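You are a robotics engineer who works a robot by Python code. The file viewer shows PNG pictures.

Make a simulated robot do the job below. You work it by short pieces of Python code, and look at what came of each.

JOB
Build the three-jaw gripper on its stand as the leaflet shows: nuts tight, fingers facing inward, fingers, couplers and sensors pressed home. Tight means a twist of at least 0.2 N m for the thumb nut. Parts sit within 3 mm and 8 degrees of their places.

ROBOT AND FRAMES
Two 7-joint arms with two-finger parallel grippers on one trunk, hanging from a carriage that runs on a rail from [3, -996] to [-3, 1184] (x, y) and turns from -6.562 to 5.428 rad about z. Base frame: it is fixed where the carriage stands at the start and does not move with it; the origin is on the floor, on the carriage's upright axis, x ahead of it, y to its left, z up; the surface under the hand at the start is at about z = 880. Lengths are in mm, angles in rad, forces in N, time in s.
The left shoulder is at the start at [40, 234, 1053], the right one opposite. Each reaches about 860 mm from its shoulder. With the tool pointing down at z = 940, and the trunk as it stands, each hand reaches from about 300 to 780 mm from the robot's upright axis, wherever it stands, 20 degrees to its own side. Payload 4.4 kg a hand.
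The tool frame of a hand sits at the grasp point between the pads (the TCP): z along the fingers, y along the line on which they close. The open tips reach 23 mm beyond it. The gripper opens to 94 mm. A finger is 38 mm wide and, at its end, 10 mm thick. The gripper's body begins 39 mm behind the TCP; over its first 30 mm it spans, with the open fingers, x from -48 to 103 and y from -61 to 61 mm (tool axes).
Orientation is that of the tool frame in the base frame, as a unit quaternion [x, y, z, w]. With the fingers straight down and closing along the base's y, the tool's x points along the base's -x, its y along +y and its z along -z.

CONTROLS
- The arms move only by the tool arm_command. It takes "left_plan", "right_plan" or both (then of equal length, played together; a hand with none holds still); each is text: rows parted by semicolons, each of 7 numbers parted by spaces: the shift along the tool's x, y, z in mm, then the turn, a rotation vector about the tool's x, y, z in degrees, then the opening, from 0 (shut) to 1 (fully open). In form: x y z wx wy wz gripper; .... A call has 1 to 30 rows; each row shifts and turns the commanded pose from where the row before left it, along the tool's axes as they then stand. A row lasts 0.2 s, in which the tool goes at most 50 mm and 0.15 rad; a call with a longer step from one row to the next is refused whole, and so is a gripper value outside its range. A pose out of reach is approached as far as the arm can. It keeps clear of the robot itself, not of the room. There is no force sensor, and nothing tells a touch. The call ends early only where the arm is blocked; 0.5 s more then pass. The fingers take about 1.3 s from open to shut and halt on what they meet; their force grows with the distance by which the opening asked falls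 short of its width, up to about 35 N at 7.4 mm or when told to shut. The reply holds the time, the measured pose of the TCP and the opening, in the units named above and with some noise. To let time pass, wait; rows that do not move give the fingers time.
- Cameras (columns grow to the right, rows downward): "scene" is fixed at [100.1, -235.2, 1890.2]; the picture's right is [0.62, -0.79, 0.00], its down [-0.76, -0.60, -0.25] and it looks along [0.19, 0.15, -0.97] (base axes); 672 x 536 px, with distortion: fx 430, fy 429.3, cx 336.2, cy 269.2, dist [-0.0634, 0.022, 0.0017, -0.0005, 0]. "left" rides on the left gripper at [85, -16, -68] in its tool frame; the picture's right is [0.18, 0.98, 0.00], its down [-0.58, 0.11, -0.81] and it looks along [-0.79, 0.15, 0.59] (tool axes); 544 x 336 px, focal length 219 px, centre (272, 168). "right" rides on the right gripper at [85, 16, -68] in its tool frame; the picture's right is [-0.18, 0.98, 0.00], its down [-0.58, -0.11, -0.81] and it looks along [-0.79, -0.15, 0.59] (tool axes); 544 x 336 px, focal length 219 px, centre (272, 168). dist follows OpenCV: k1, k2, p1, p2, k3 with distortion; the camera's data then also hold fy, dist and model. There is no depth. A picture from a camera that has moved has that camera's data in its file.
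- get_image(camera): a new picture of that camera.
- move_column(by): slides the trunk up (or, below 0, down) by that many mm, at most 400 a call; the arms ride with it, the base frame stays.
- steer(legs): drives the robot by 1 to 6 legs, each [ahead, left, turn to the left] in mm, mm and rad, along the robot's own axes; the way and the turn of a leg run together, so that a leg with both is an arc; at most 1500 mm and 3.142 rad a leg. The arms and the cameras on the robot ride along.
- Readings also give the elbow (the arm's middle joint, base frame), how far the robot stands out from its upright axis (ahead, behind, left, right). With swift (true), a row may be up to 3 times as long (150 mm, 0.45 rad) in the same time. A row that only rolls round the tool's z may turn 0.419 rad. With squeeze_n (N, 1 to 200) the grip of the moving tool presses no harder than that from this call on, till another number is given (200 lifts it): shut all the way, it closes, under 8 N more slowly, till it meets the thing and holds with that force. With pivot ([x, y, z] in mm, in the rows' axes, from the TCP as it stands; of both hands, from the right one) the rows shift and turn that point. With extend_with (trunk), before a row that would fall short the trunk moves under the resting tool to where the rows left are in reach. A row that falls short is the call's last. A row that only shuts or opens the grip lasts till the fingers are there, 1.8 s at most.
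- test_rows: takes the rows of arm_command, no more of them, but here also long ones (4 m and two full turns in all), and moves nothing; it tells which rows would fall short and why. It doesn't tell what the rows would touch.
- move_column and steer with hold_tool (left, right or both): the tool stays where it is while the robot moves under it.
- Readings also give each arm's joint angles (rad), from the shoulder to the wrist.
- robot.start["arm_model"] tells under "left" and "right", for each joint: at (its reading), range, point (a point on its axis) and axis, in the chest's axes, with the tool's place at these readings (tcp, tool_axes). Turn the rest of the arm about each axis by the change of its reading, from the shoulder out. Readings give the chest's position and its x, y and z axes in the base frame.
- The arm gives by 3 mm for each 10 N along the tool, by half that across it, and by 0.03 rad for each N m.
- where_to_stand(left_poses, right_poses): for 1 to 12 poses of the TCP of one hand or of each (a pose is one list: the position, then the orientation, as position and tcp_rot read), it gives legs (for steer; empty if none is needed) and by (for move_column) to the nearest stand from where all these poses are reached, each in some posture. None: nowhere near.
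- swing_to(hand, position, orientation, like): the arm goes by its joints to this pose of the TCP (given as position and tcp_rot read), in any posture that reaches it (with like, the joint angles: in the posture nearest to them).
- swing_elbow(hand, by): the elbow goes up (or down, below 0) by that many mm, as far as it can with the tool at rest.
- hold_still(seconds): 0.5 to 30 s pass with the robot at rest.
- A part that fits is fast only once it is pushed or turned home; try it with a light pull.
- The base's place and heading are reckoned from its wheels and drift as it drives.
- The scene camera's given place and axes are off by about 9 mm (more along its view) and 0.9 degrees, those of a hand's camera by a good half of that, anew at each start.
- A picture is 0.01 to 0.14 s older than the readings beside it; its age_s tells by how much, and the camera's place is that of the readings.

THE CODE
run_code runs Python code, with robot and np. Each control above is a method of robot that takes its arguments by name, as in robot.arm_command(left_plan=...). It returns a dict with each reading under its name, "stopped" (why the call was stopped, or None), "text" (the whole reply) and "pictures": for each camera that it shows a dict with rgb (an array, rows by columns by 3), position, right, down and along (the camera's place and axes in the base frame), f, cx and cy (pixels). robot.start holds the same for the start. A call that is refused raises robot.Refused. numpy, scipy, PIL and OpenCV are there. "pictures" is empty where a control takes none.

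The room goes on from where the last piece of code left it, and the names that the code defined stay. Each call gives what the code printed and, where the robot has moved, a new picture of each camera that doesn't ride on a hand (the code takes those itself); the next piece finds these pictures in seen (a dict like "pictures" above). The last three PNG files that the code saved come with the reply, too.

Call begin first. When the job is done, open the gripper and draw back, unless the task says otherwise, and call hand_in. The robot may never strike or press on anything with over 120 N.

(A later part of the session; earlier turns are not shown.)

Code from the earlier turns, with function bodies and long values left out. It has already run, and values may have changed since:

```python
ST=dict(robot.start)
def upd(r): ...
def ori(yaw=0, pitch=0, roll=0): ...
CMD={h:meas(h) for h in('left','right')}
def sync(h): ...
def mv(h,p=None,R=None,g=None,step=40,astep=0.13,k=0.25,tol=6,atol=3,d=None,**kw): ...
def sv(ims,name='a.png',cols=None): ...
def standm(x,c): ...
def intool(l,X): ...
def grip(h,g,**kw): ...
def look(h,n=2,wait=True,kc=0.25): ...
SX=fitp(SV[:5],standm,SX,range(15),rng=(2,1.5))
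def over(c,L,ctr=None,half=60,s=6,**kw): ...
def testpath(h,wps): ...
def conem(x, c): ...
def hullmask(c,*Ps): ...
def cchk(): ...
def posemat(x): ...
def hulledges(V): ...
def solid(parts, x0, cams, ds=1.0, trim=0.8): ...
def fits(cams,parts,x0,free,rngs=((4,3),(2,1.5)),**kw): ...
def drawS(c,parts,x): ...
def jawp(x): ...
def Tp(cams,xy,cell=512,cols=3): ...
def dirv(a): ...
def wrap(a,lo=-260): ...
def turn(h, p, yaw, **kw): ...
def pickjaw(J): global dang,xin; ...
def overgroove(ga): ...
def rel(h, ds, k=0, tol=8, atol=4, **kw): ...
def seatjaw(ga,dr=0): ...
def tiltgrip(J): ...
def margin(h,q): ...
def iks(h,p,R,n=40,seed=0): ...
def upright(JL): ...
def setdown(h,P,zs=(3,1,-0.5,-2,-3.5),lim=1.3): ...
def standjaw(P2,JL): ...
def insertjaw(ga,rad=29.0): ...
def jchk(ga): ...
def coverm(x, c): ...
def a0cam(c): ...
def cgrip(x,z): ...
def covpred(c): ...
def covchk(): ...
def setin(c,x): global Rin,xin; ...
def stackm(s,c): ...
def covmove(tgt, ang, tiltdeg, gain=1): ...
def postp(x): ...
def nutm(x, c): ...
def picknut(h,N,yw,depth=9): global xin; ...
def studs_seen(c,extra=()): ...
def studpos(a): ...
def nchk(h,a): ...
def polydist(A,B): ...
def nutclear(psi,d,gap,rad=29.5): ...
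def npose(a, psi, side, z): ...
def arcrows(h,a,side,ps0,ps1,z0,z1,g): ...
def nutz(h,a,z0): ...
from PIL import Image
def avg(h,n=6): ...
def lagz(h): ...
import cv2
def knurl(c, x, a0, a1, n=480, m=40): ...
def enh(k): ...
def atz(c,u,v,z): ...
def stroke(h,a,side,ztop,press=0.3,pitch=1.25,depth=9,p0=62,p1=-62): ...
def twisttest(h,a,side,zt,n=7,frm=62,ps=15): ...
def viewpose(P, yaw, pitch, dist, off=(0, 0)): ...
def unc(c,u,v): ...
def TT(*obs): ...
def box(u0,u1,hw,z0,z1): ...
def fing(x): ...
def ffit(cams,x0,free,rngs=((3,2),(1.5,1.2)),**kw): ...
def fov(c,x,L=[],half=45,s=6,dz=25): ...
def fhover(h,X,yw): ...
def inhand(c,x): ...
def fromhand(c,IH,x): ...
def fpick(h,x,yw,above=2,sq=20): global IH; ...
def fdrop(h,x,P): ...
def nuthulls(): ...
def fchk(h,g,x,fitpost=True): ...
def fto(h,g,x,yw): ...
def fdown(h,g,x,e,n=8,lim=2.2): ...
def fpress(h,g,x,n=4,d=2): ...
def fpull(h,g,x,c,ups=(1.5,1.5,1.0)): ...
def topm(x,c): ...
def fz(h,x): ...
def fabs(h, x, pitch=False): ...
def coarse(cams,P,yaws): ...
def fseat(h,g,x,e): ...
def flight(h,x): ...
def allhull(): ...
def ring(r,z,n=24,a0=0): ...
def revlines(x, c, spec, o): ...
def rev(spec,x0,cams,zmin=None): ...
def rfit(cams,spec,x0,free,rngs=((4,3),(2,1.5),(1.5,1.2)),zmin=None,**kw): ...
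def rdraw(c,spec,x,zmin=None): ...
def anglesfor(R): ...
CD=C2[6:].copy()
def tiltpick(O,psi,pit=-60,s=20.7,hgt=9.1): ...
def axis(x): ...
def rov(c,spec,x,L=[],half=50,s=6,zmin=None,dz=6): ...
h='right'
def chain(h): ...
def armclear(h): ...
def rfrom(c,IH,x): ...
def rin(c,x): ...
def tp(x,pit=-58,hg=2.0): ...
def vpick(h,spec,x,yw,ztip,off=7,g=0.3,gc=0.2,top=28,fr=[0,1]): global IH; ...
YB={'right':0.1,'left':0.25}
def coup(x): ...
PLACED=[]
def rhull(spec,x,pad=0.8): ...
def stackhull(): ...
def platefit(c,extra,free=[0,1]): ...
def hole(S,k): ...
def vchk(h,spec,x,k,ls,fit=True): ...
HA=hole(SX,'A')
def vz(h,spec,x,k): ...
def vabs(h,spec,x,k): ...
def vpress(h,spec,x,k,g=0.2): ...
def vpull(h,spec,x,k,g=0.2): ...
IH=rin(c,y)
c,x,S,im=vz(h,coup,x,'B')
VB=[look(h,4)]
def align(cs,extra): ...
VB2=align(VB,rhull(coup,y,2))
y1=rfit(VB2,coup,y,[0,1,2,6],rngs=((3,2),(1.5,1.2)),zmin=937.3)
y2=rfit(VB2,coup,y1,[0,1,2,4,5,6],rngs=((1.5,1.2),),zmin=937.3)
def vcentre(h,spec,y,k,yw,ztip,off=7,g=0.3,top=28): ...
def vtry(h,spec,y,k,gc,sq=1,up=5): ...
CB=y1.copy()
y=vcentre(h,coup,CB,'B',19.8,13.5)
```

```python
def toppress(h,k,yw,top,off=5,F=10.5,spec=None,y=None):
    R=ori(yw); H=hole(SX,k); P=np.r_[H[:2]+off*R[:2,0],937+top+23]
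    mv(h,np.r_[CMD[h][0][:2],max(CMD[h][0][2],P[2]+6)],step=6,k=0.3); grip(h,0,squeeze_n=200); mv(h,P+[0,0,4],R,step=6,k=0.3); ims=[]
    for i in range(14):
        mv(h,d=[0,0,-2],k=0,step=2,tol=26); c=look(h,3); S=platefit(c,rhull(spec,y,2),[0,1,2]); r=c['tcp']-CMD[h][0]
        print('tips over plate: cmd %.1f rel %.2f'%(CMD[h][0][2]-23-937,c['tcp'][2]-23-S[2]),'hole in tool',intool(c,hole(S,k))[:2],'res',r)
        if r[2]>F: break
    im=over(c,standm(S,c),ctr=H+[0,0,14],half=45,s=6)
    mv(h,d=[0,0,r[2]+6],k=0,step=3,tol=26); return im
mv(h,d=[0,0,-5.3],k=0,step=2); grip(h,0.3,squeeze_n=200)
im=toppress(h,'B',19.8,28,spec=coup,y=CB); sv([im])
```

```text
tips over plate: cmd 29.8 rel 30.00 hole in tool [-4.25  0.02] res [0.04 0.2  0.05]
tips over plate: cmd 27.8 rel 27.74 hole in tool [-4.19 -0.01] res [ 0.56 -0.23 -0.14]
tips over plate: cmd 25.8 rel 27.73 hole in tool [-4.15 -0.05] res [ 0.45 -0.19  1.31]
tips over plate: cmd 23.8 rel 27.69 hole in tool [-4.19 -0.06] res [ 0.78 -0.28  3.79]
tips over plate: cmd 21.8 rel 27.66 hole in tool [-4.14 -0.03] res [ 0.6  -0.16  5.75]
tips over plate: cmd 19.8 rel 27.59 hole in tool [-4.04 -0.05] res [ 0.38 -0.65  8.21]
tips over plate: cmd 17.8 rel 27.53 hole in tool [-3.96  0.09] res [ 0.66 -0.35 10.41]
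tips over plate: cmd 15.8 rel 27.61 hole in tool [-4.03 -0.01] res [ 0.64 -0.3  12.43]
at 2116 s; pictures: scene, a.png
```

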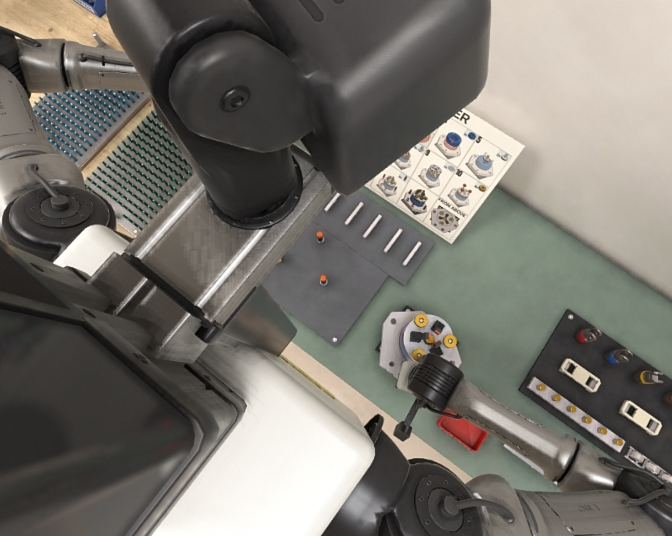

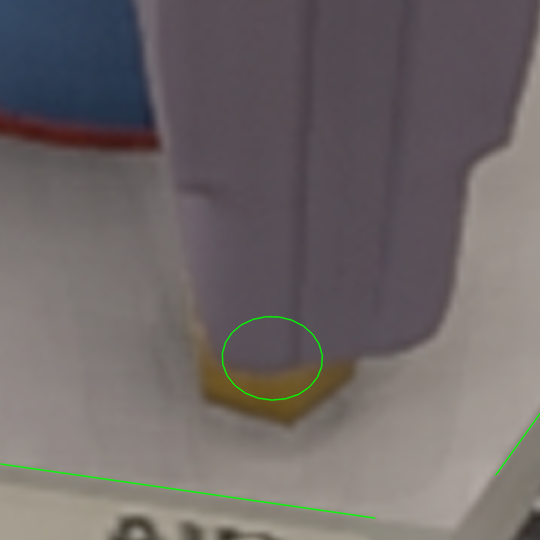

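```python
def vtry(h,spec,y,k,w,sq=2,up=5,short=0.6):
    grip(h,(w+4)/94); c0=look(h,3); print('gap',grip(h,(w-short)/94,squeeze_n=sq)); upd(robot.hold_still(seconds=2)); c1=look(h,3); mv(h,d=[0,0,up],k=0,step=1); c2=look(h,3); ims=[]
    for c in (c0,c1,c2):
        S=platefit(c,rhull(spec,y,2),[0,1,2]); y0=y.copy(); y0[:3]=hole(S,k); y0[4:6]=0; print('tcp over plate %.1f'%(c['tcp'][2]-S[2]),c['gap'],c['tcp']-CMD[h][0] if c is c2 else '')
        ims.append(over(c,rdraw(c,spec,y0,S[2]-.1)+standm(S,c)[4:],ctr=y0[:3]+[0,0,14],half=45,s=6))
    sv(ims)
grip(h,0.3); y=vcentre(h,coup,CB,'B',19.8,13.5); vtry(h,coup,y,'B',14)
```

```text
in tool [-7.95  0.14 37.22] [1.65 0.58]
gap 13.6
tcp over plate 37.2 17.8 
tcp over plate 37.2 13.8 
tcp over plate 41.3 13.9 [ 0.03  0.05 -0.13]
at 2127 s; pictures: scene, a.png
```

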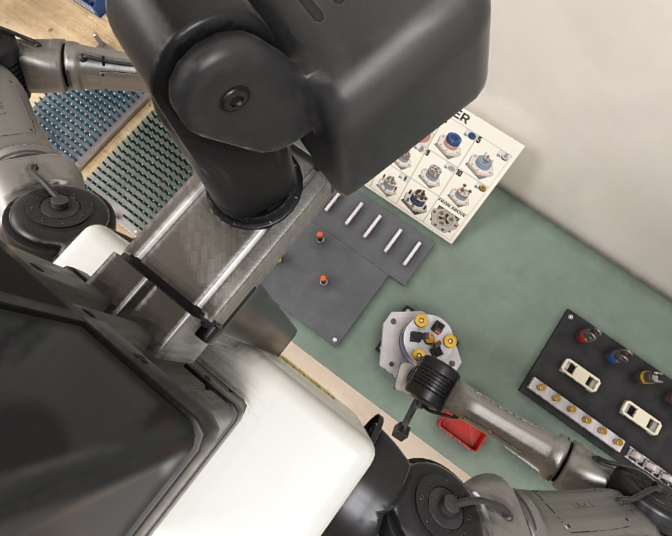

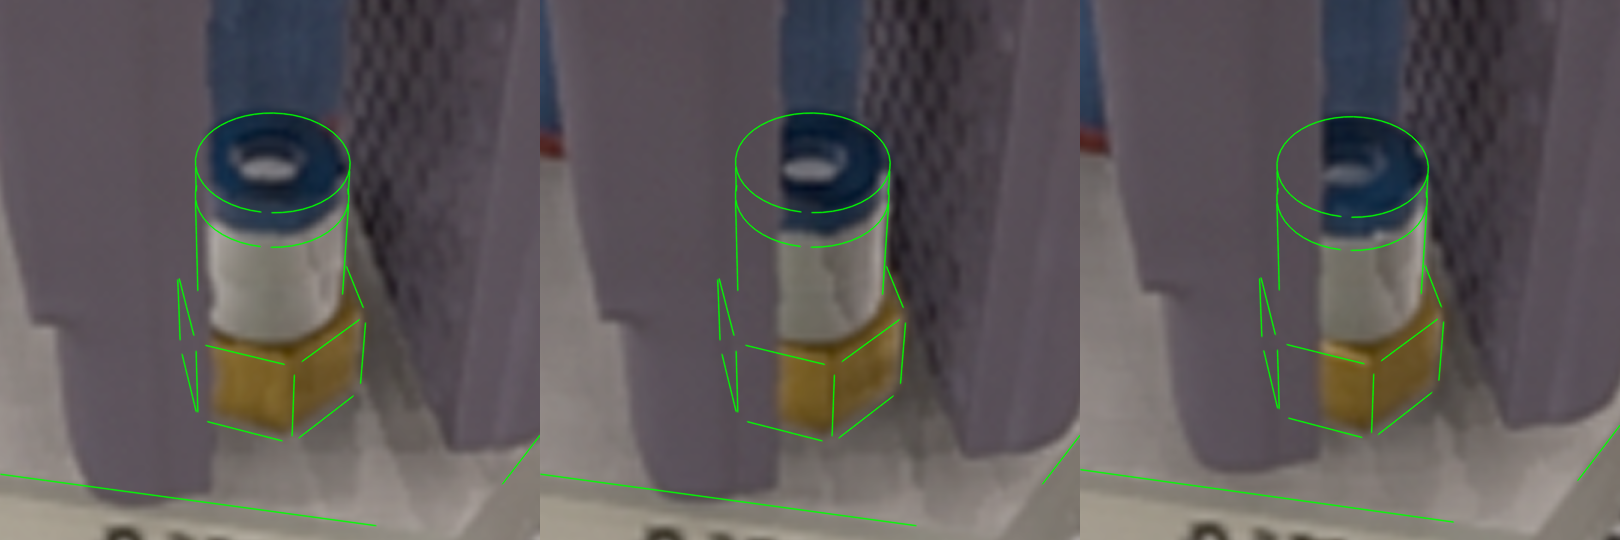

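```python
def vh(h,spec,y,k):
    c=look(h,3); S=platefit(c,rhull(spec,y,3),[0,1,2]); y0=y.copy(); y0[:3]=hole(S,k); y0[4:6]=0
    print('cmd %.1f'%(CMD[h][0][2]-937),'rel %.2f'%(c['tcp'][2]-S[2]),'diff %.2f'%(c['tcp'][2]-S[2]-CMD[h][0][2]+937),'hole in tool',intool(c,y0[:3])[:2],c['gap'])
    return c['tcp'][2]-S[2],over(c,rdraw(c,spec,y0,S[2]-.1)+standm(S,c)[4:],ctr=y0[:3]+[0,0,14],half=40,s=4)
grip(h,0.2,squeeze_n=200); mv(h,d=[0,0,-4],k=0,step=2); z0,im=vh(h,coup,y,'B'); grip(h,0,squeeze_n=15); z0,im=vh(h,coup,y,'B'); ims=[im]
for i in range(9):
    mv(h,d=[0,0,0.5],k=0); z1,im=vh(h,coup,y,'B'); ims.append(im)
    if z1-z0>2.2: break
sv(ims,cols=5)
```

```text
cmd 37.5 rel 37.90 diff 0.43 hole in tool [-6.36 -0.16] 18.9
cmd 37.5 rel 37.75 diff 0.28 hole in tool [-6.41  0.  ] 13.6
cmd 38.0 rel 37.74 diff -0.22 hole in tool [-6.41  0.01] 13.6
cmd 38.5 rel 37.77 diff -0.69 hole in tool [-6.4  -0.02] 13.6
cmd 39.0 rel 38.99 diff 0.03 hole in tool [-6.4  -0.11] 13.6
cmd 39.5 rel 39.65 diff 0.18 hole in tool [-6.28  0.34] 13.6
cmd 40.0 rel 40.63 diff 0.67 hole in tool [-6.22  0.24] 13.6
at 2137 s; pictures: scene, a.png
```

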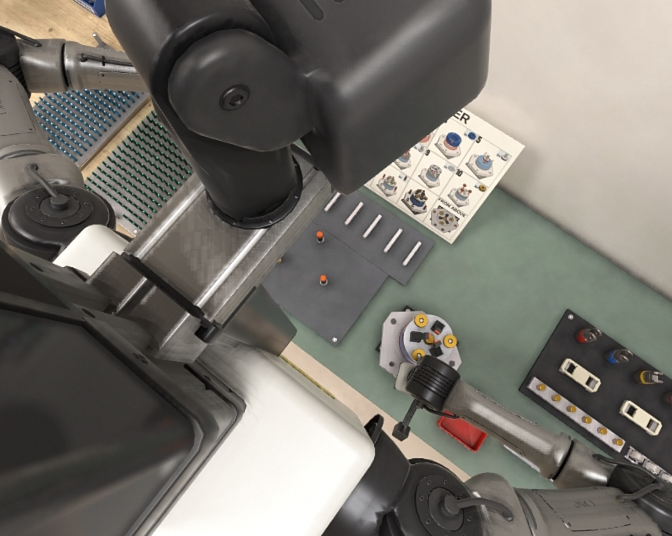

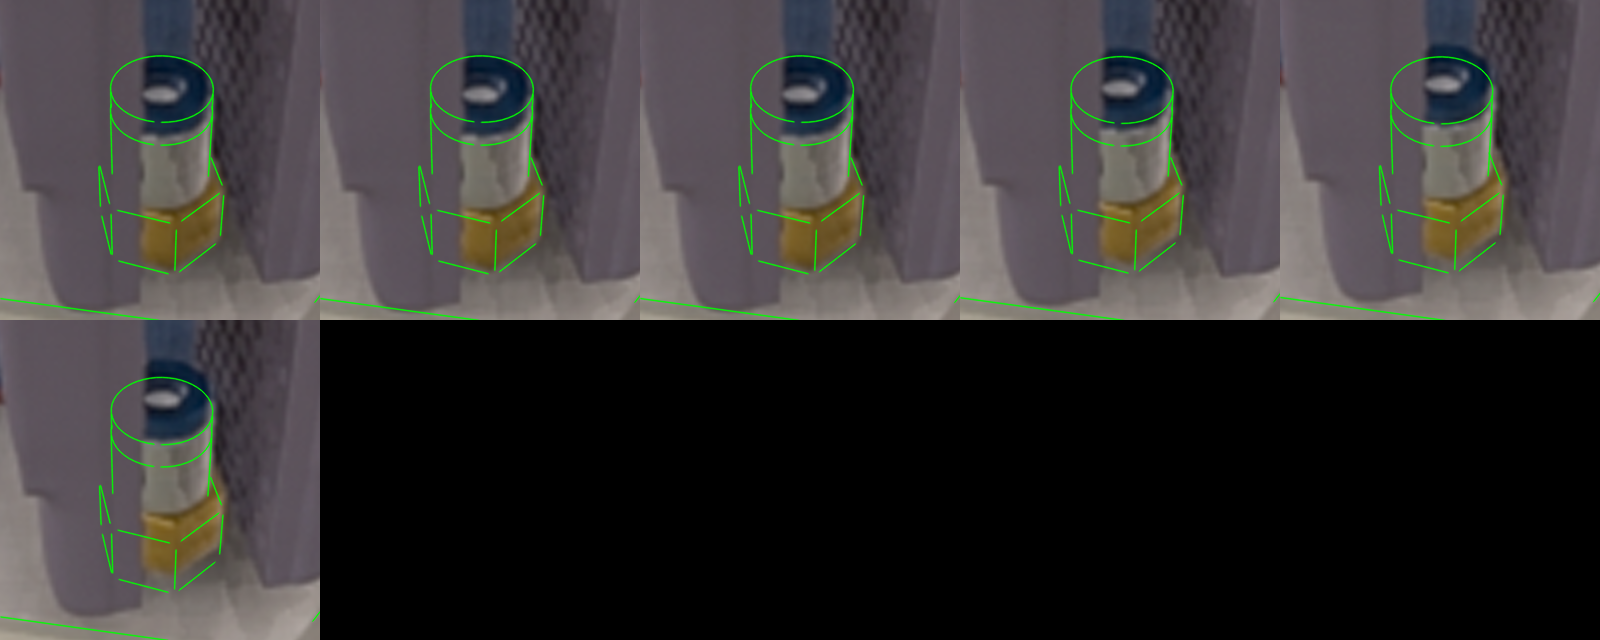

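```python
mv(h,d=[0,0,-1.7],k=0); z1,im=vh(h,coup,y,'B'); grip(h,0.3,squeeze_n=200); mv(h,d=[0,0,-1.3],k=0); z1,im=vh(h,coup,y,'B'); vtry(h,coup,y,'B',14)
```

```text
cmd 38.3 rel 38.94 diff 0.68 hole in tool [-6.32  0.34] 13.6
cmd 37.0 rel 37.52 diff 0.56 hole in tool [-6.08  0.28] 28.5
gap 13.6
tcp over plate 37.5 18.3 
tcp over plate 37.4 13.6 
tcp over plate 42.2 13.6 [ 0.34  0.05 -0.07]
at 2146 s; pictures: scene, a.png
```

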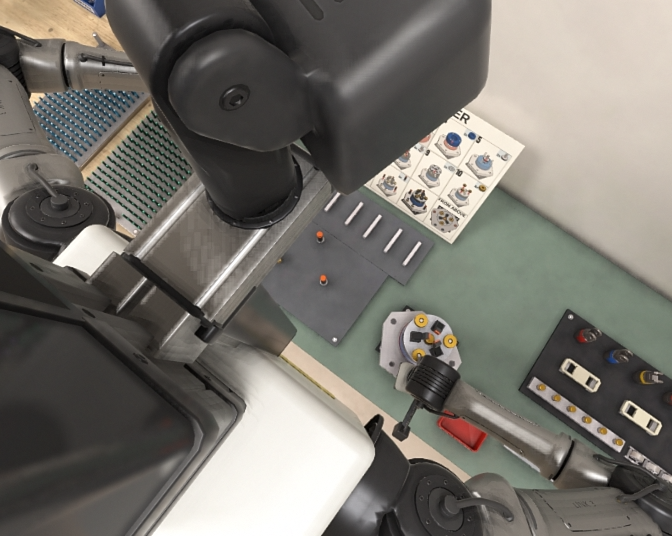

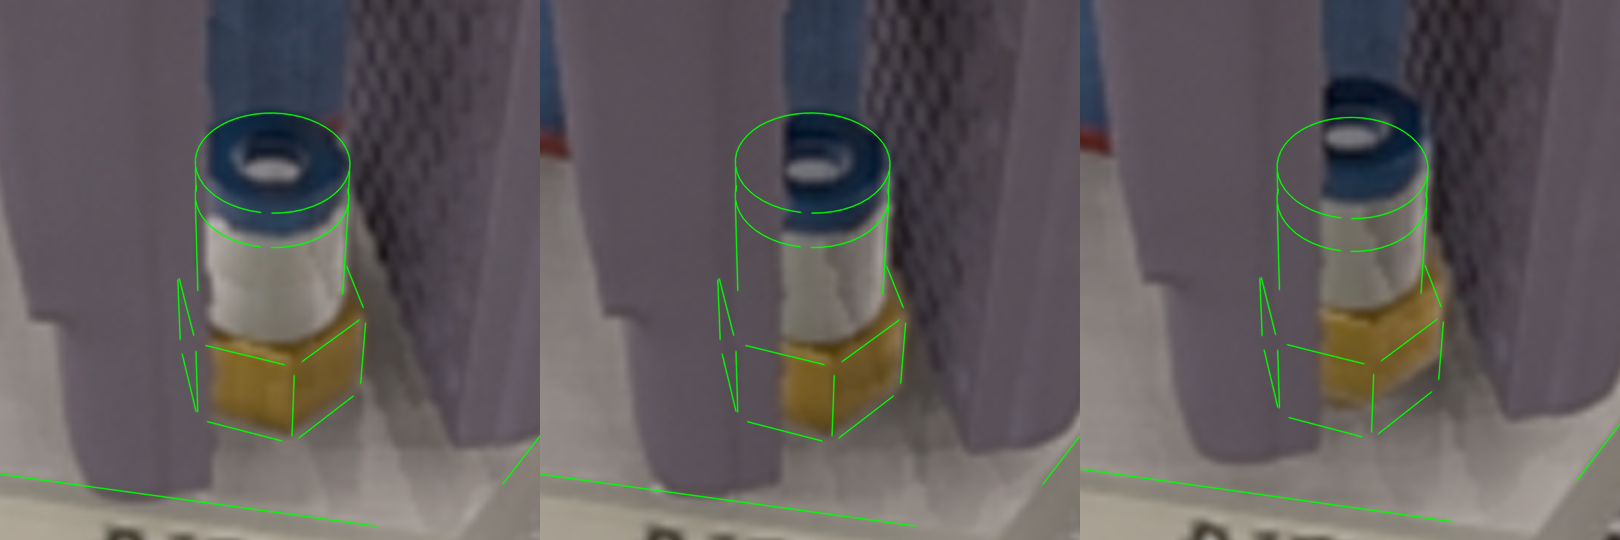

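```python
mv(h,d=[0,0,-5],k=0,step=2); grip(h,0.3,squeeze_n=200)
im=toppress(h,'B',19.8,28,spec=coup,y=CB,F=9.5)
grip(h,0.3); y=vcentre(h,coup,CB,'B',19.8,13.5); vtry(h,coup,y,'B',14)
```

```text
tips over plate: cmd 30.4 rel 31.27 hole in tool [-4.03  0.12] res [ 0.73 -0.08  0.27]
tips over plate: cmd 28.4 rel 28.76 hole in tool [-4.1   0.11] res [-0.1  -0.43  0.29]
tips over plate: cmd 26.4 rel 27.67 hole in tool [-4.06  0.2 ] res [-0.13 -0.23  0.49]
tips over plate: cmd 24.4 rel 27.45 hole in tool [-3.91  0.33] res [-0.17 -0.45  2.89]
tips over plate: cmd 22.4 rel 27.49 hole in tool [-3.81  0.35] res [-0.1  -0.52  4.86]
tips over plate: cmd 20.4 rel 27.41 hole in tool [-3.79  0.38] res [ 0.34 -0.34  6.97]
tips over plate: cmd 18.4 rel 27.50 hole in tool [-3.82  0.27] res [ 0.28 -0.45  8.97]
tips over plate: cmd 16.4 rel 27.42 hole in tool [-3.83  0.28] res [ 0.37 -0.37 10.91]
in tool [-7.72  0.4  36.  ] [1.51 0.62]
gap 13.6
tcp over plate 36.1 18.3 
tcp over plate 36.0 13.6 
tcp over plate 41.9 14.0 [0.38 0.14 0.43]
at 2171 s; pictures: scene, a.png
```

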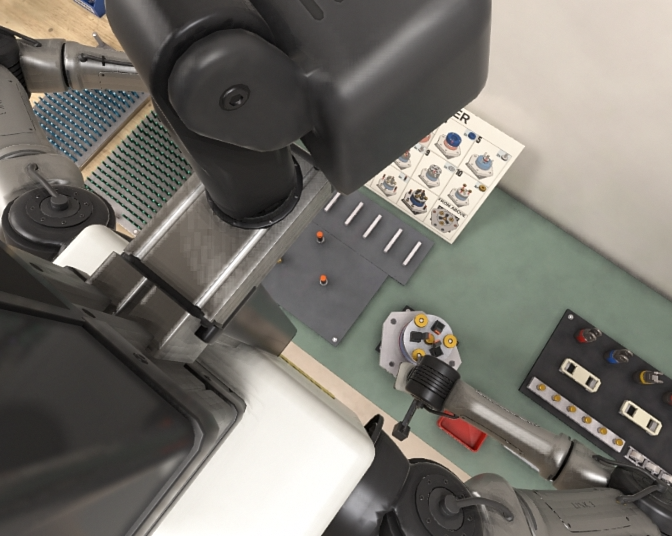

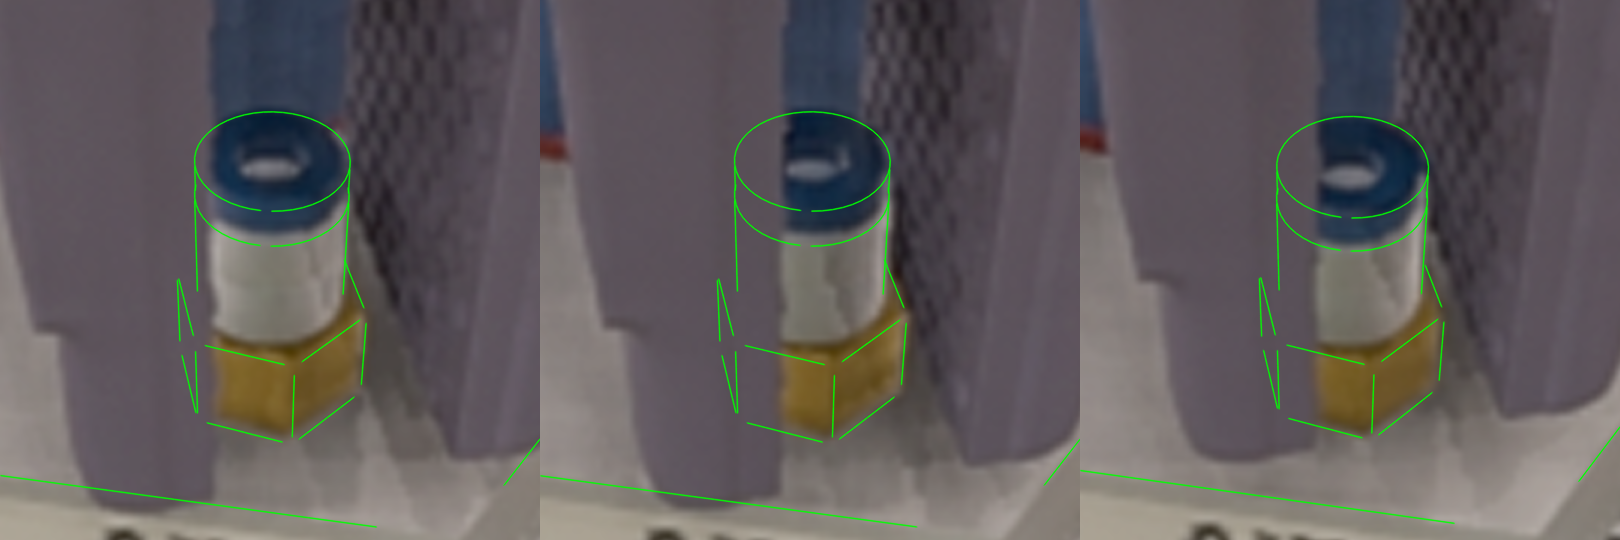

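```python
grip(h,0.3,squeeze_n=200); mv(h,d=[0,0,25],k=0.4,step=8); PLACED.append((coup,CB))
mv(h,[178,-400,1015]); mv(h,[185,-460,1025]); mv(h,[260,-530,1050]); print(armclear(h)); turn(h,[420,-520,1130],-30)
h='left'; sync(h); mv(h,[260,70,1040],ori(-20),g=0.33); mv(h,[249,50,985],ori(-20)); c1=look(h,3); mv(h,[249,50,985],ori(40)); c2=look(h,3); print(ST['left_elbow'])
best=[]
for ph in (0,20,40):
    x=rfit([c1,c2],coup,np.r_[249.3,50.3,902.7,0,0,0,ph,CD[1:]],[0,1,6],rngs=((4,3),(2,1.5),(1.5,1.2))); print(x[:7]); best.append(x)
sv([rov(c,coup,x) for x in best[:2] for c in (c1,c2)],cols=2)
```

```text
[461, 447, 233]
[167.8, 357.4, 1214.3]
[248.55  50.08 902.7    0.     0.     0.   -12.3 ]
[248.52  50.09 902.7    0.     0.     0.    38.69]
[248.52  50.09 902.7    0.     0.     0.    38.69]
at 2183 s; pictures: scene, a.png
```

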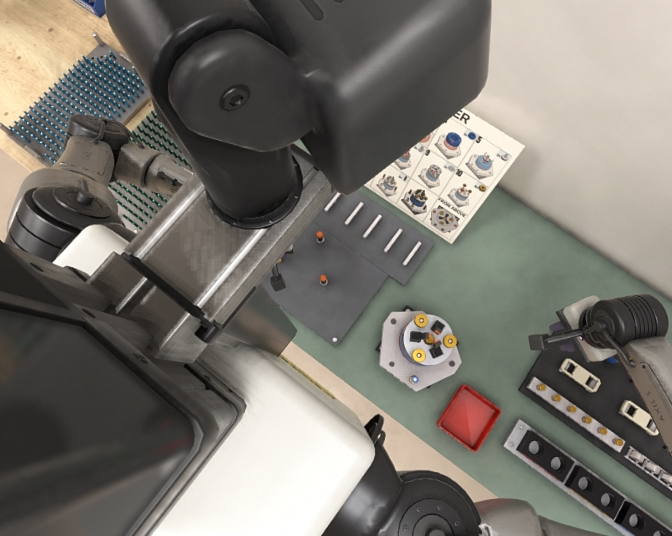

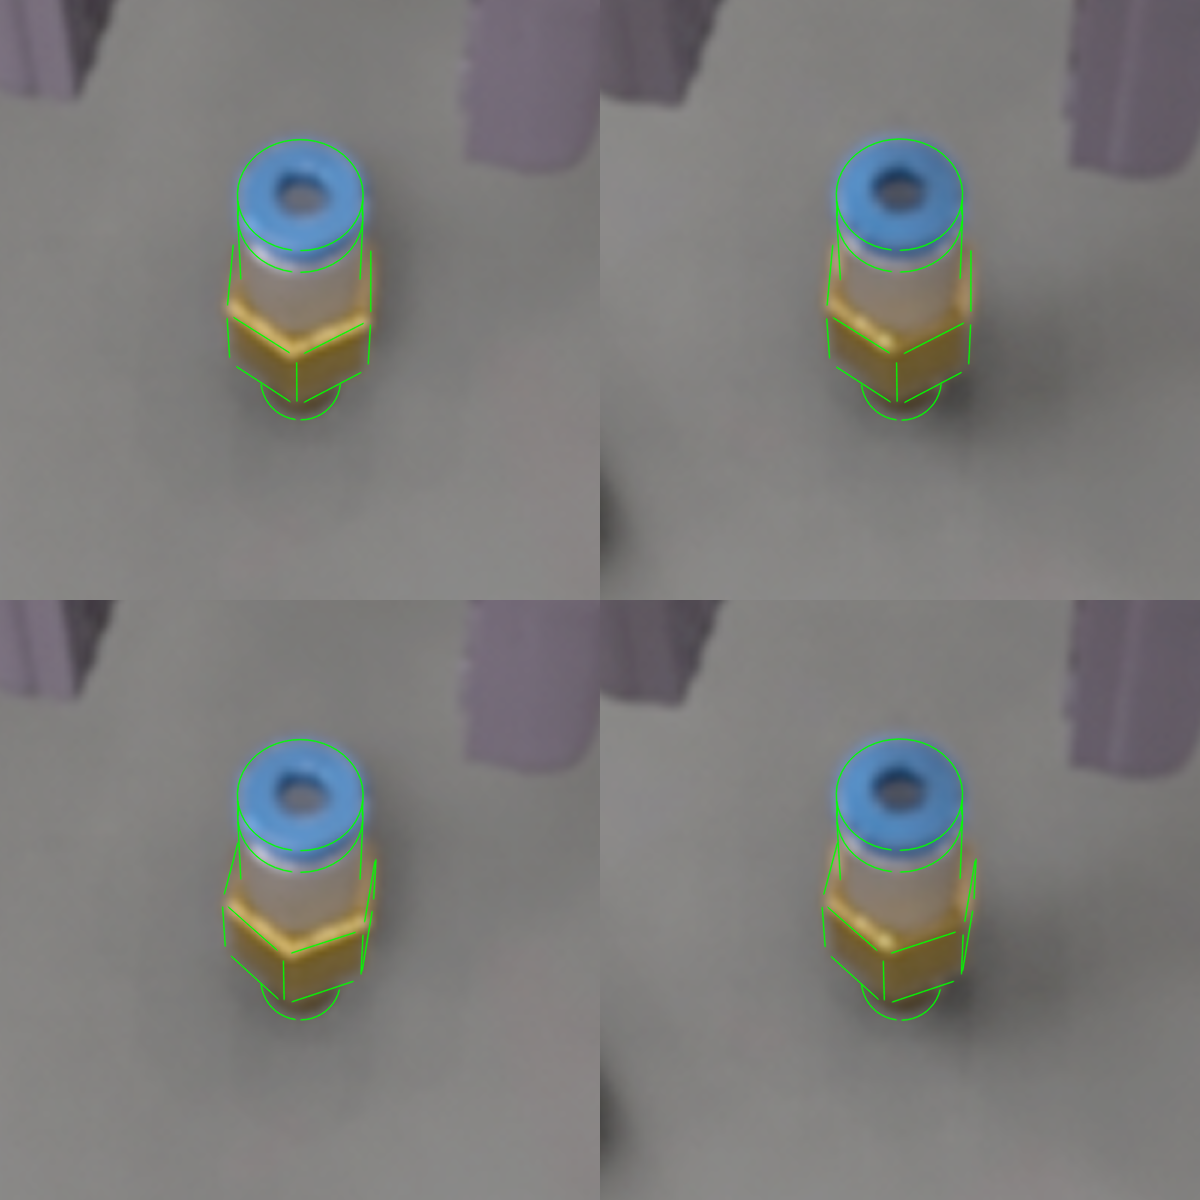

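```python
x=best[0].copy(); x[6]=44
x,ims=vpick(h,coup,x,0,12.5); IH=(np.array([IH[0][0],YB[h],IH[0][2]]),IH[1],IH[2])
R=ori(-10); p=HA-R@IH[0]
print(testpath(h,[([230,20,1020],ori(0)),([175,-200,1020],R),(p+[-15,10,48],R),(p,R),(p-[0,0,14],R)]))
mv(h,d=[0,0,65],step=20); mv(h,[175,-200,1020],R); print(armclear(h)); mv(h,p+[-15,10,48],R,step=25); print(armclear(h)); mv(h,p+[0,0,14.2+9],R,step=10); print(armclear(h),ST['left_joint angles'])
c,x,e,im=vchk(h,coup,x,'A',14.2,fit=False); sv([ims[0],ims[1],im[:600,:600]]); Image.fromarray(over(c,standm(platefit(c,rhull(coup,x)),c),ctr=[272,168],half=(272,168),s=2)).save('b.png')
```

```text
e [-0.47 -0.02] [621, 568, 347]
e [ 1.16 -0.74] ey -0.74 z 0.7904099712852712 [619, 564, 343]
e [ 0.34 -0.06] ey -0.06 z 0.39829341253221173 [619, 564, 343]
gap 13.3 12.9
in hand [-8.91  0.47 35.89] 12.8
every row is in reach
[413, 312, 193]
[328, 232, 149]
[324, 224, 121] [0.579, -0.126, -1.641, 1.656, 0.595, -1.709, 1.583]
end z 10.9 in [-8.91  0.25] err [ 0.61 -0.49] tool [-0.69 -0.38] S [-0.12  0.22] res [ 0.22 -0.09  1.29] 12.8
at 2199 s; pictures: scene, a.png, b.png
```

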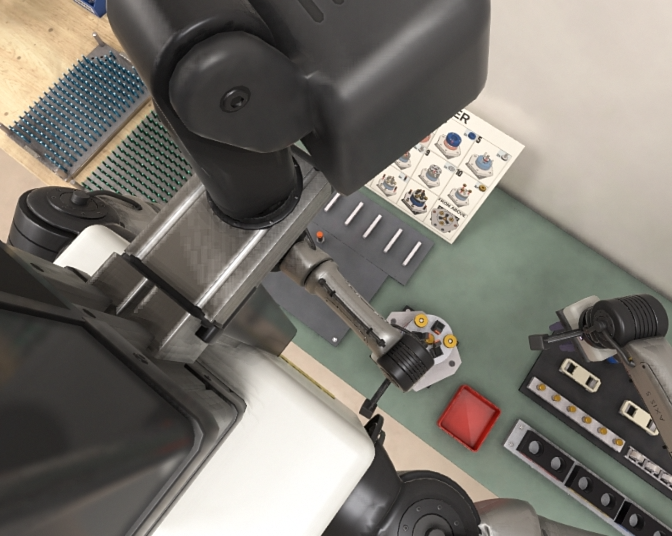

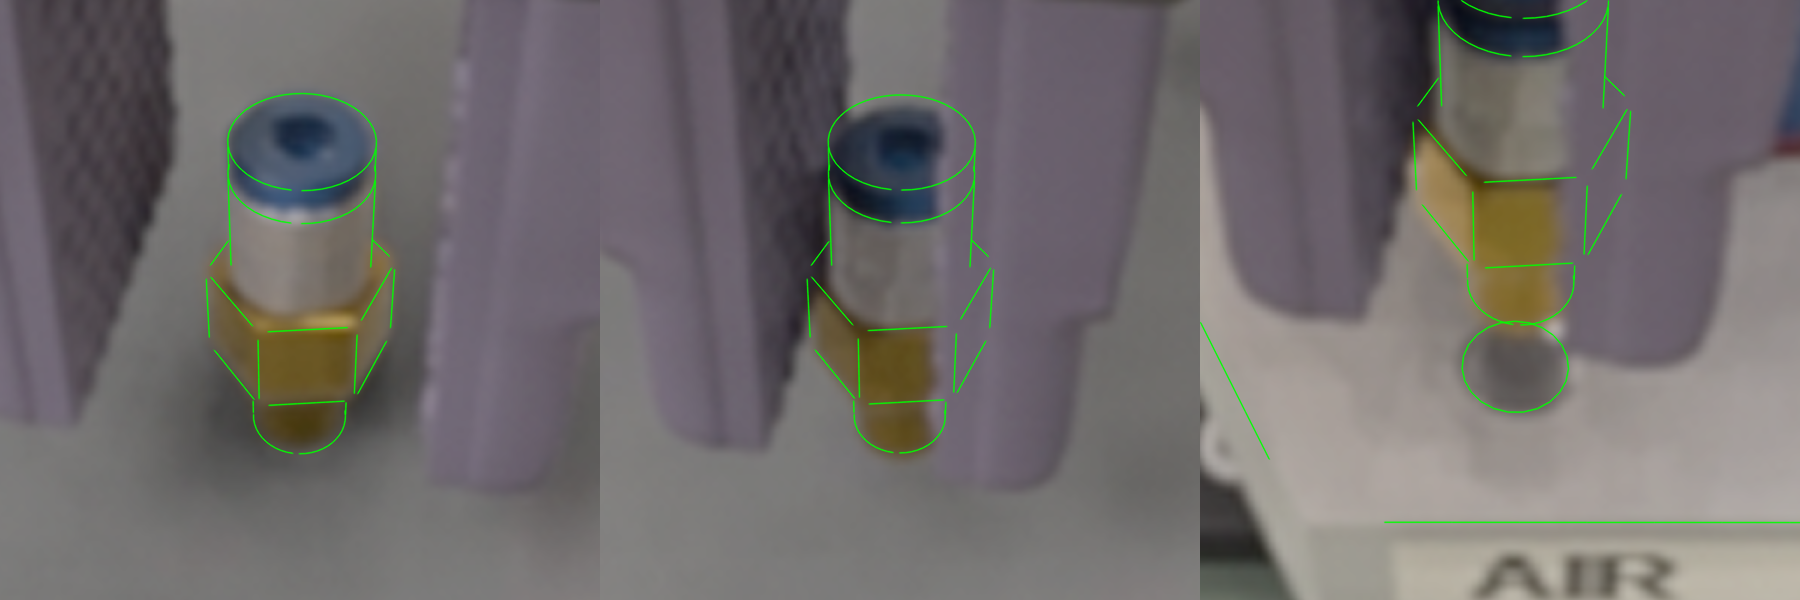

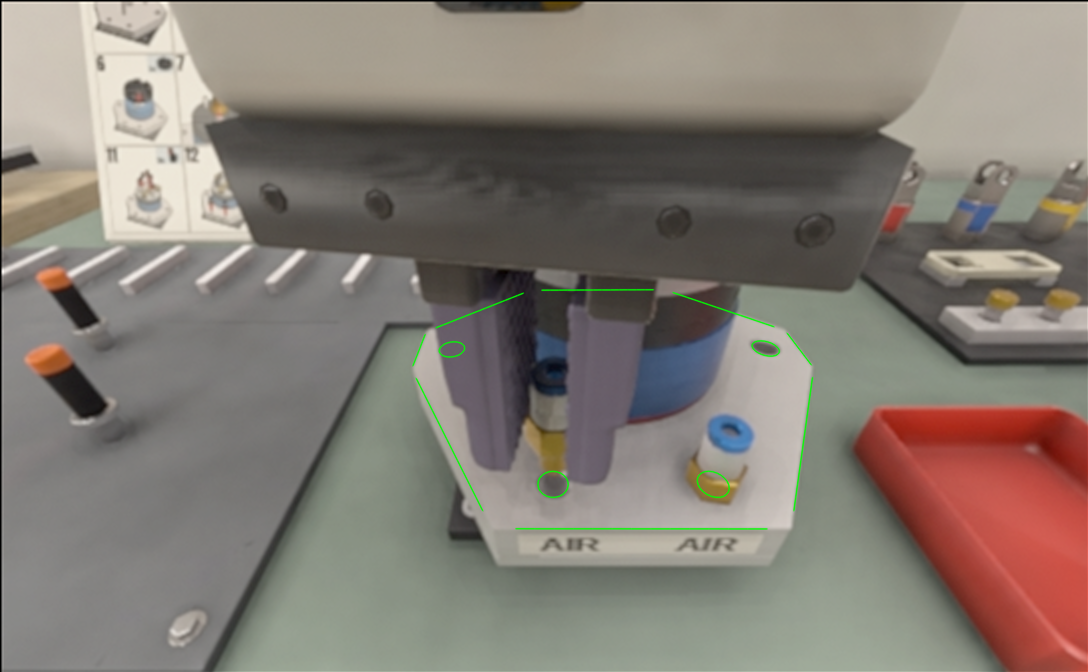

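```python
def vinsert(h,spec,x,k,ls,bias=(0.6,0),n=11):
    R=CMD[h][1]; b=R[:2,:2]@np.array(bias); c,x,e,im=vchk(h,spec,x,k,ls,fit=False); e=e+b
    mv(h,d=[-e[0]*.8,-e[1]*.8,-(x[2]-ls-937-2.5)],k=0,step=4); c,x,e,im=vchk(h,spec,x,k,ls,fit=False); e=e+b
    if np.linalg.norm(e)>0.7: mv(h,d=[-e[0]*.7,-e[1]*.7,0],k=0); c,x,e,im=vchk(h,spec,x,k,ls,fit=False); e=e+b
    r0=c['tcp'][2]-CMD[h][0][2]; ims=[cv2.resize(im,(320,320),interpolation=cv2.INTER_AREA)]
    for i in range(n):
        mv(h,d=[0,0,-2],k=0,step=3,tol=9); c,x,S,im=vz(h,spec,x,k); ims.append(im)
        if c['tcp'][2]-CMD[h][0][2]-r0>2.0: break
    sv(ims,cols=4); return c,x,S
c,x,S=vinsert(h,coup,x,'A',14.2)
```

```text
end z 10.9 in [-8.91  0.25] err [ 0.56 -0.35] tool [-0.62 -0.25] S [-0.07  0.16] res [ 0.22 -0.02  1.28] 12.8
end z 1.3 in [-8.91  0.25] err [0.02 0.31] tool [0.04 0.3 ] S [-0.93  0.5 ] res [-1.16  0.82  0.05] 12.8
end z 1.3 in [-8.91  0.25] err [0.02 0.41] tool [0.05 0.4 ] S [-0.8  0.3] res [-1.42  1.01  0.12] 12.8
cmd 13.4 meas 13.29 rel 13.79 err [-0.68  0.8 ] res [-0.95  1.34 -0.12] 12.8
cmd 11.4 meas 11.94 rel 12.45 err [-0.35  0.22] res [-0.95  0.51  0.52] 12.8
cmd 9.4 meas 9.98 rel 10.38 err [-0.1   0.13] res [-0.99  0.57  0.56] 12.8
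cmd 7.4 meas 7.89 rel 8.56 err [0.34 0.1 ] res [-1.03  0.34  0.46] 12.8
cmd 5.4 meas 5.15 rel 5.62 err [0.19 0.18] res [-0.86  0.49 -0.27] 12.8
cmd 3.4 meas 3.02 rel 3.59 err [0.11 0.1 ] res [-0.73  0.08 -0.39] 12.8
cmd 1.4 meas 1.41 rel 1.99 err [0.02 0.07] res [-0.73  0.71  0.  ] 12.8
cmd -0.6 meas -0.08 rel 0.79 err [ 0.2  -0.34] res [-0.71  0.1   0.52] 12.8
cmd -2.6 meas 0.12 rel 0.81 err [ 0.16 -0.36] res [-0.88  0.18  2.71] 12.8
at 2211 s; pictures: scene, a.png
```

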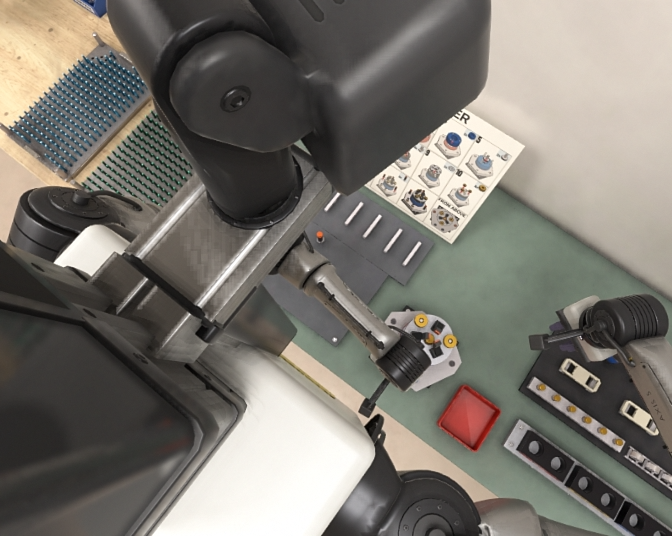

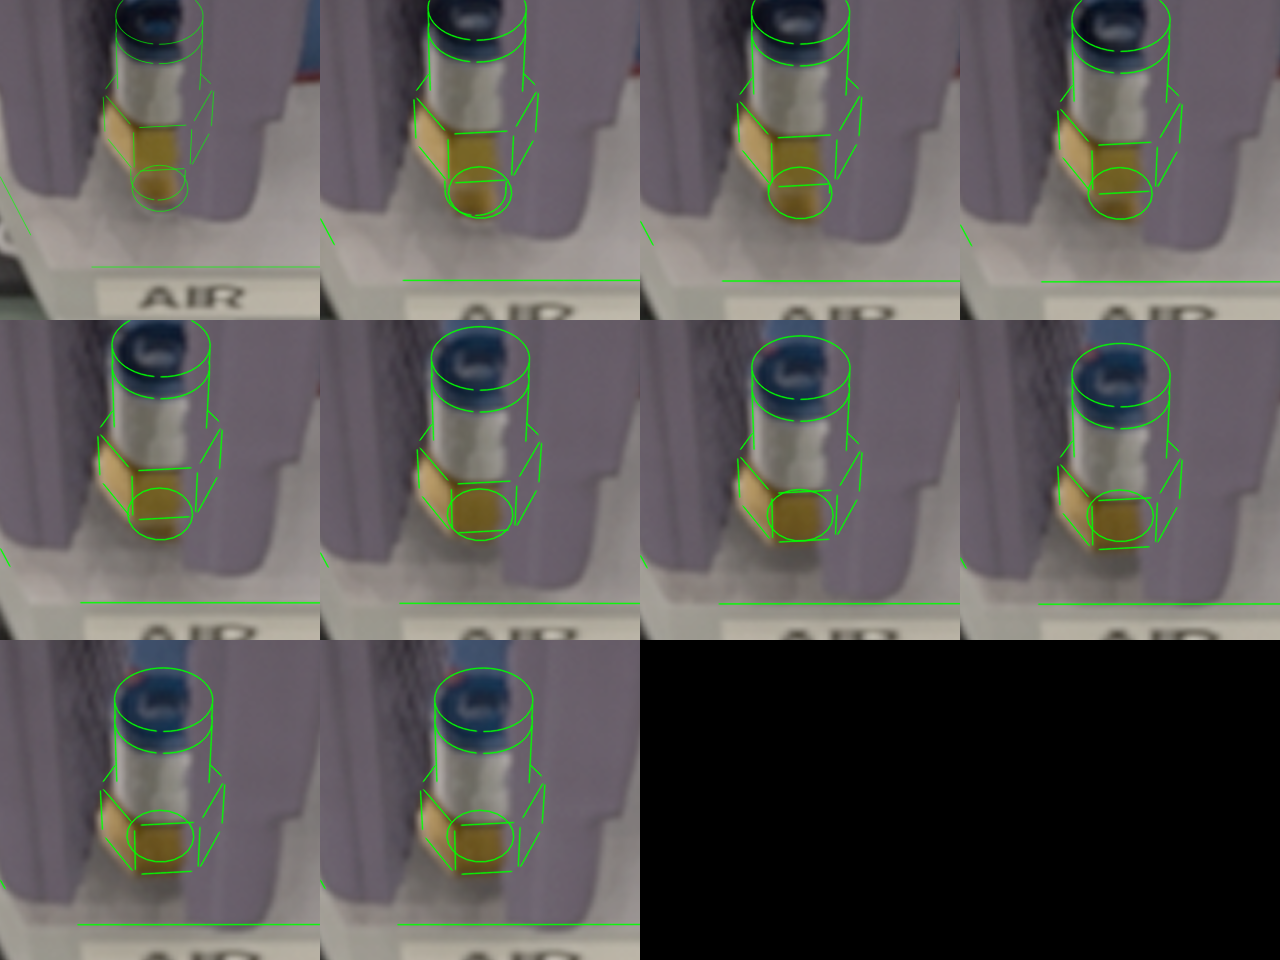

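```python
mv(h,d=[0,0,2],k=0); grip(h,0.185); mv(h,d=[0,0,1.5],k=0); grip(h,0.3); CA=x.copy(); CA[:3]=hole(SX,'A'); CA[4:6]=0
im=toppress(h,'A',-10,28,off=7,spec=coup,y=CA,F=9.5)
grip(h,0.3); y=vcentre(h,coup,CA,'A',-10,13.5); vtry(h,coup,y,'A',13.9)
```

```text
tips over plate: cmd 30.0 rel 30.42 hole in tool [-8.05 -0.22] res [-1.19  0.05  0.38]
tips over plate: cmd 28.0 rel 28.30 hole in tool [-8.15 -0.24] res [-0.67  0.43 -0.49]
tips over plate: cmd 26.0 rel 27.38 hole in tool [-7.85 -0.22] res [-0.77  0.13  1.13]
tips over plate: cmd 24.0 rel 27.35 hole in tool [-7.78 -0.16] res [-0.88  0.3   3.4 ]
tips over plate: cmd 22.0 rel 27.24 hole in tool [-8.05 -0.12] res [-0.97  0.16  5.46]
tips over plate: cmd 20.0 rel 27.22 hole in tool [-8.12 -0.13] res [-1.29  0.6   7.51]
tips over plate: cmd 18.0 rel 27.29 hole in tool [-7.7  -0.08] res [-1.27  0.61  9.52]
in tool [-8.15 -1.52 36.94] [ 0.78 -1.03]
in tool [-8.4  -0.01 36.7 ] [ 1.02 -0.92]
gap 13.5
tcp over plate 37.0 18.0 
tcp over plate 37.0 13.5 
tcp over plate 42.0 14.3 [-0.29  0.19  0.16]
at 2236 s; pictures: scene, a.png
```

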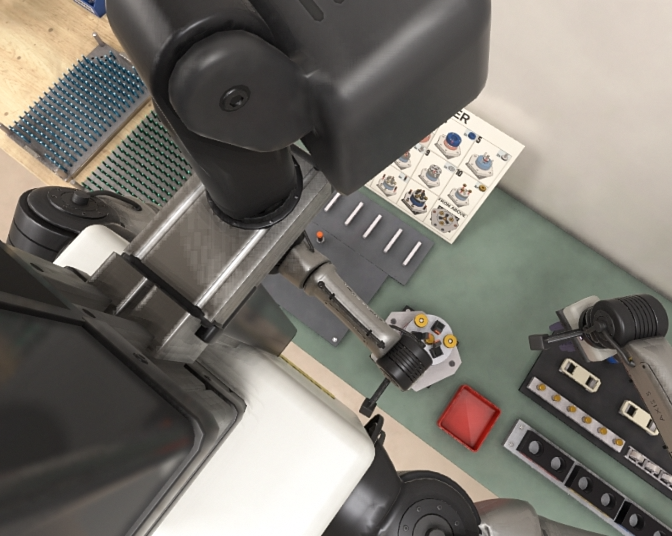

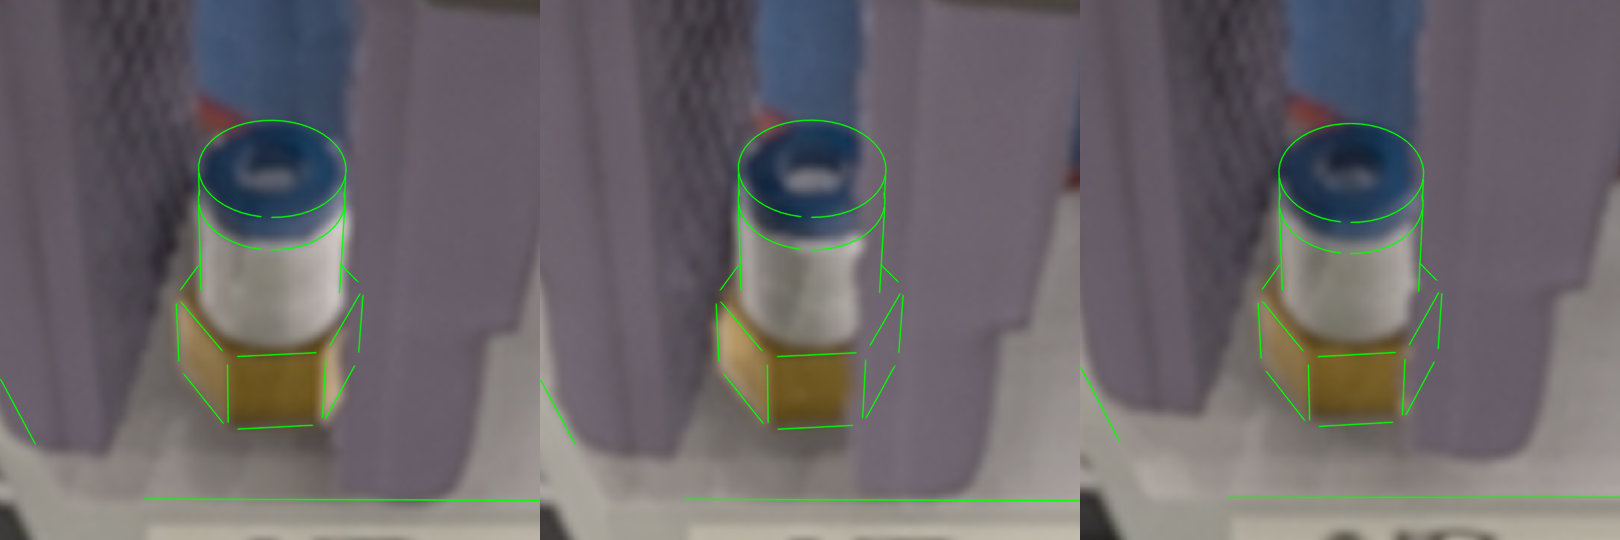

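```python
grip(h,0.3,squeeze_n=200); y=vcentre(h,coup,CA,'A',-10,13.5); vtry(h,coup,y,'A',13.9,sq=200,short=0.6)
```

```text
in tool [-6.41 -1.4  35.91] [ 0.03 -0.75]
in tool [-7.42  0.18 36.51] [ 1.58 -1.27]
gap 13.7
tcp over plate 36.9 18.1 
tcp over plate 36.9 13.7 
tcp over plate 40.9 13.7 [-0.52  0.48 -1.43]
at 2247 s; pictures: scene, a.png
```

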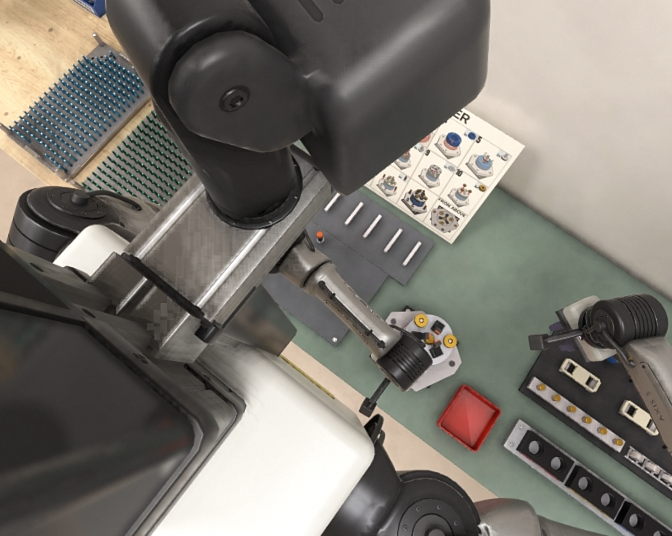

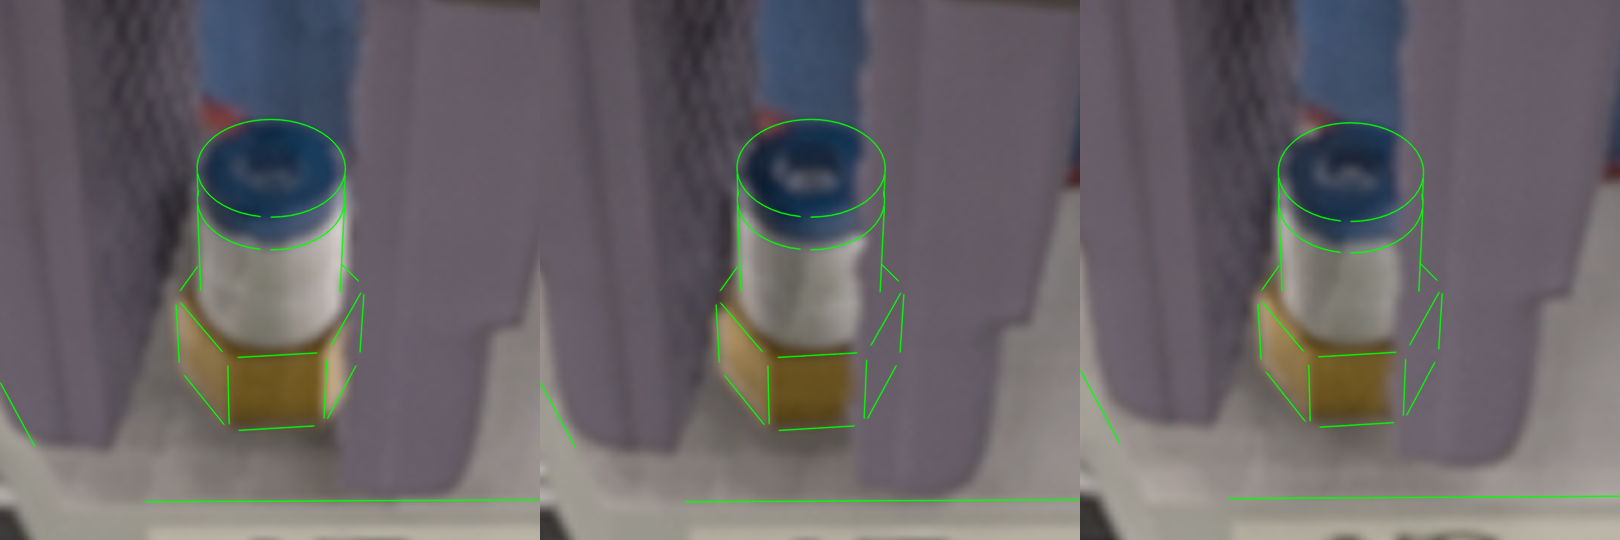

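```python
grip(h,0.3,squeeze_n=200); mv(h,d=[0,0,25],k=0.4,step=8); PLACED.append((coup,CA))
mv(h,[178,-270,1020]); mv(h,[185,-180,1030]); mv(h,[280,50,1070],ori(0)); mv(h,[380,280,1120]); print(ST['left_elbow'])
h='right'; sync(h); turn(h,[420,-250,1130],-30); mv(h,[340,-90,1080],g=0.6); print(armclear(h),ST['right_elbow'])
SP=np.array([270.9,-71.5,917.]); SW=[]
for yw in (0,-75,-150):
    R=ori(yw); p=np.r_[SP[:2]+10*R[:2,0],985]; turn(h,p+[0,0,25],yw); print(armclear(h),ST['right_elbow'])
    if armclear(h)[2]<95: upd(robot.swing_elbow(hand=h,by=60)); print('swung',armclear(h),ST['right_elbow'])
    mv(h,p); SW.append(look(h,4)); print(armclear(h)); mv(h,d=[0,0,25])
sv([over(c,[],ctr=SP,half=(35,55),s=8,gam=0.6) for c in SW],cols=3)
```

```text
[126.0, 458.0, 1393.0]
[244, 215, 214] [372.5, -410.2, 1287.7]
[202, 167, 167] [360.4, -373.1, 1253.8]
[190, 152, 152]
[133, 114, 115] [311.8, -385.0, 1189.4]
[125, 100, 101]
[106, 88, 90] [279.8, -394.5, 1163.1]
swung [163, 136, 136] [334.0, -385.1, 1216.1]
[152, 121, 121]
at 2271 s; pictures: scene, a.png
```

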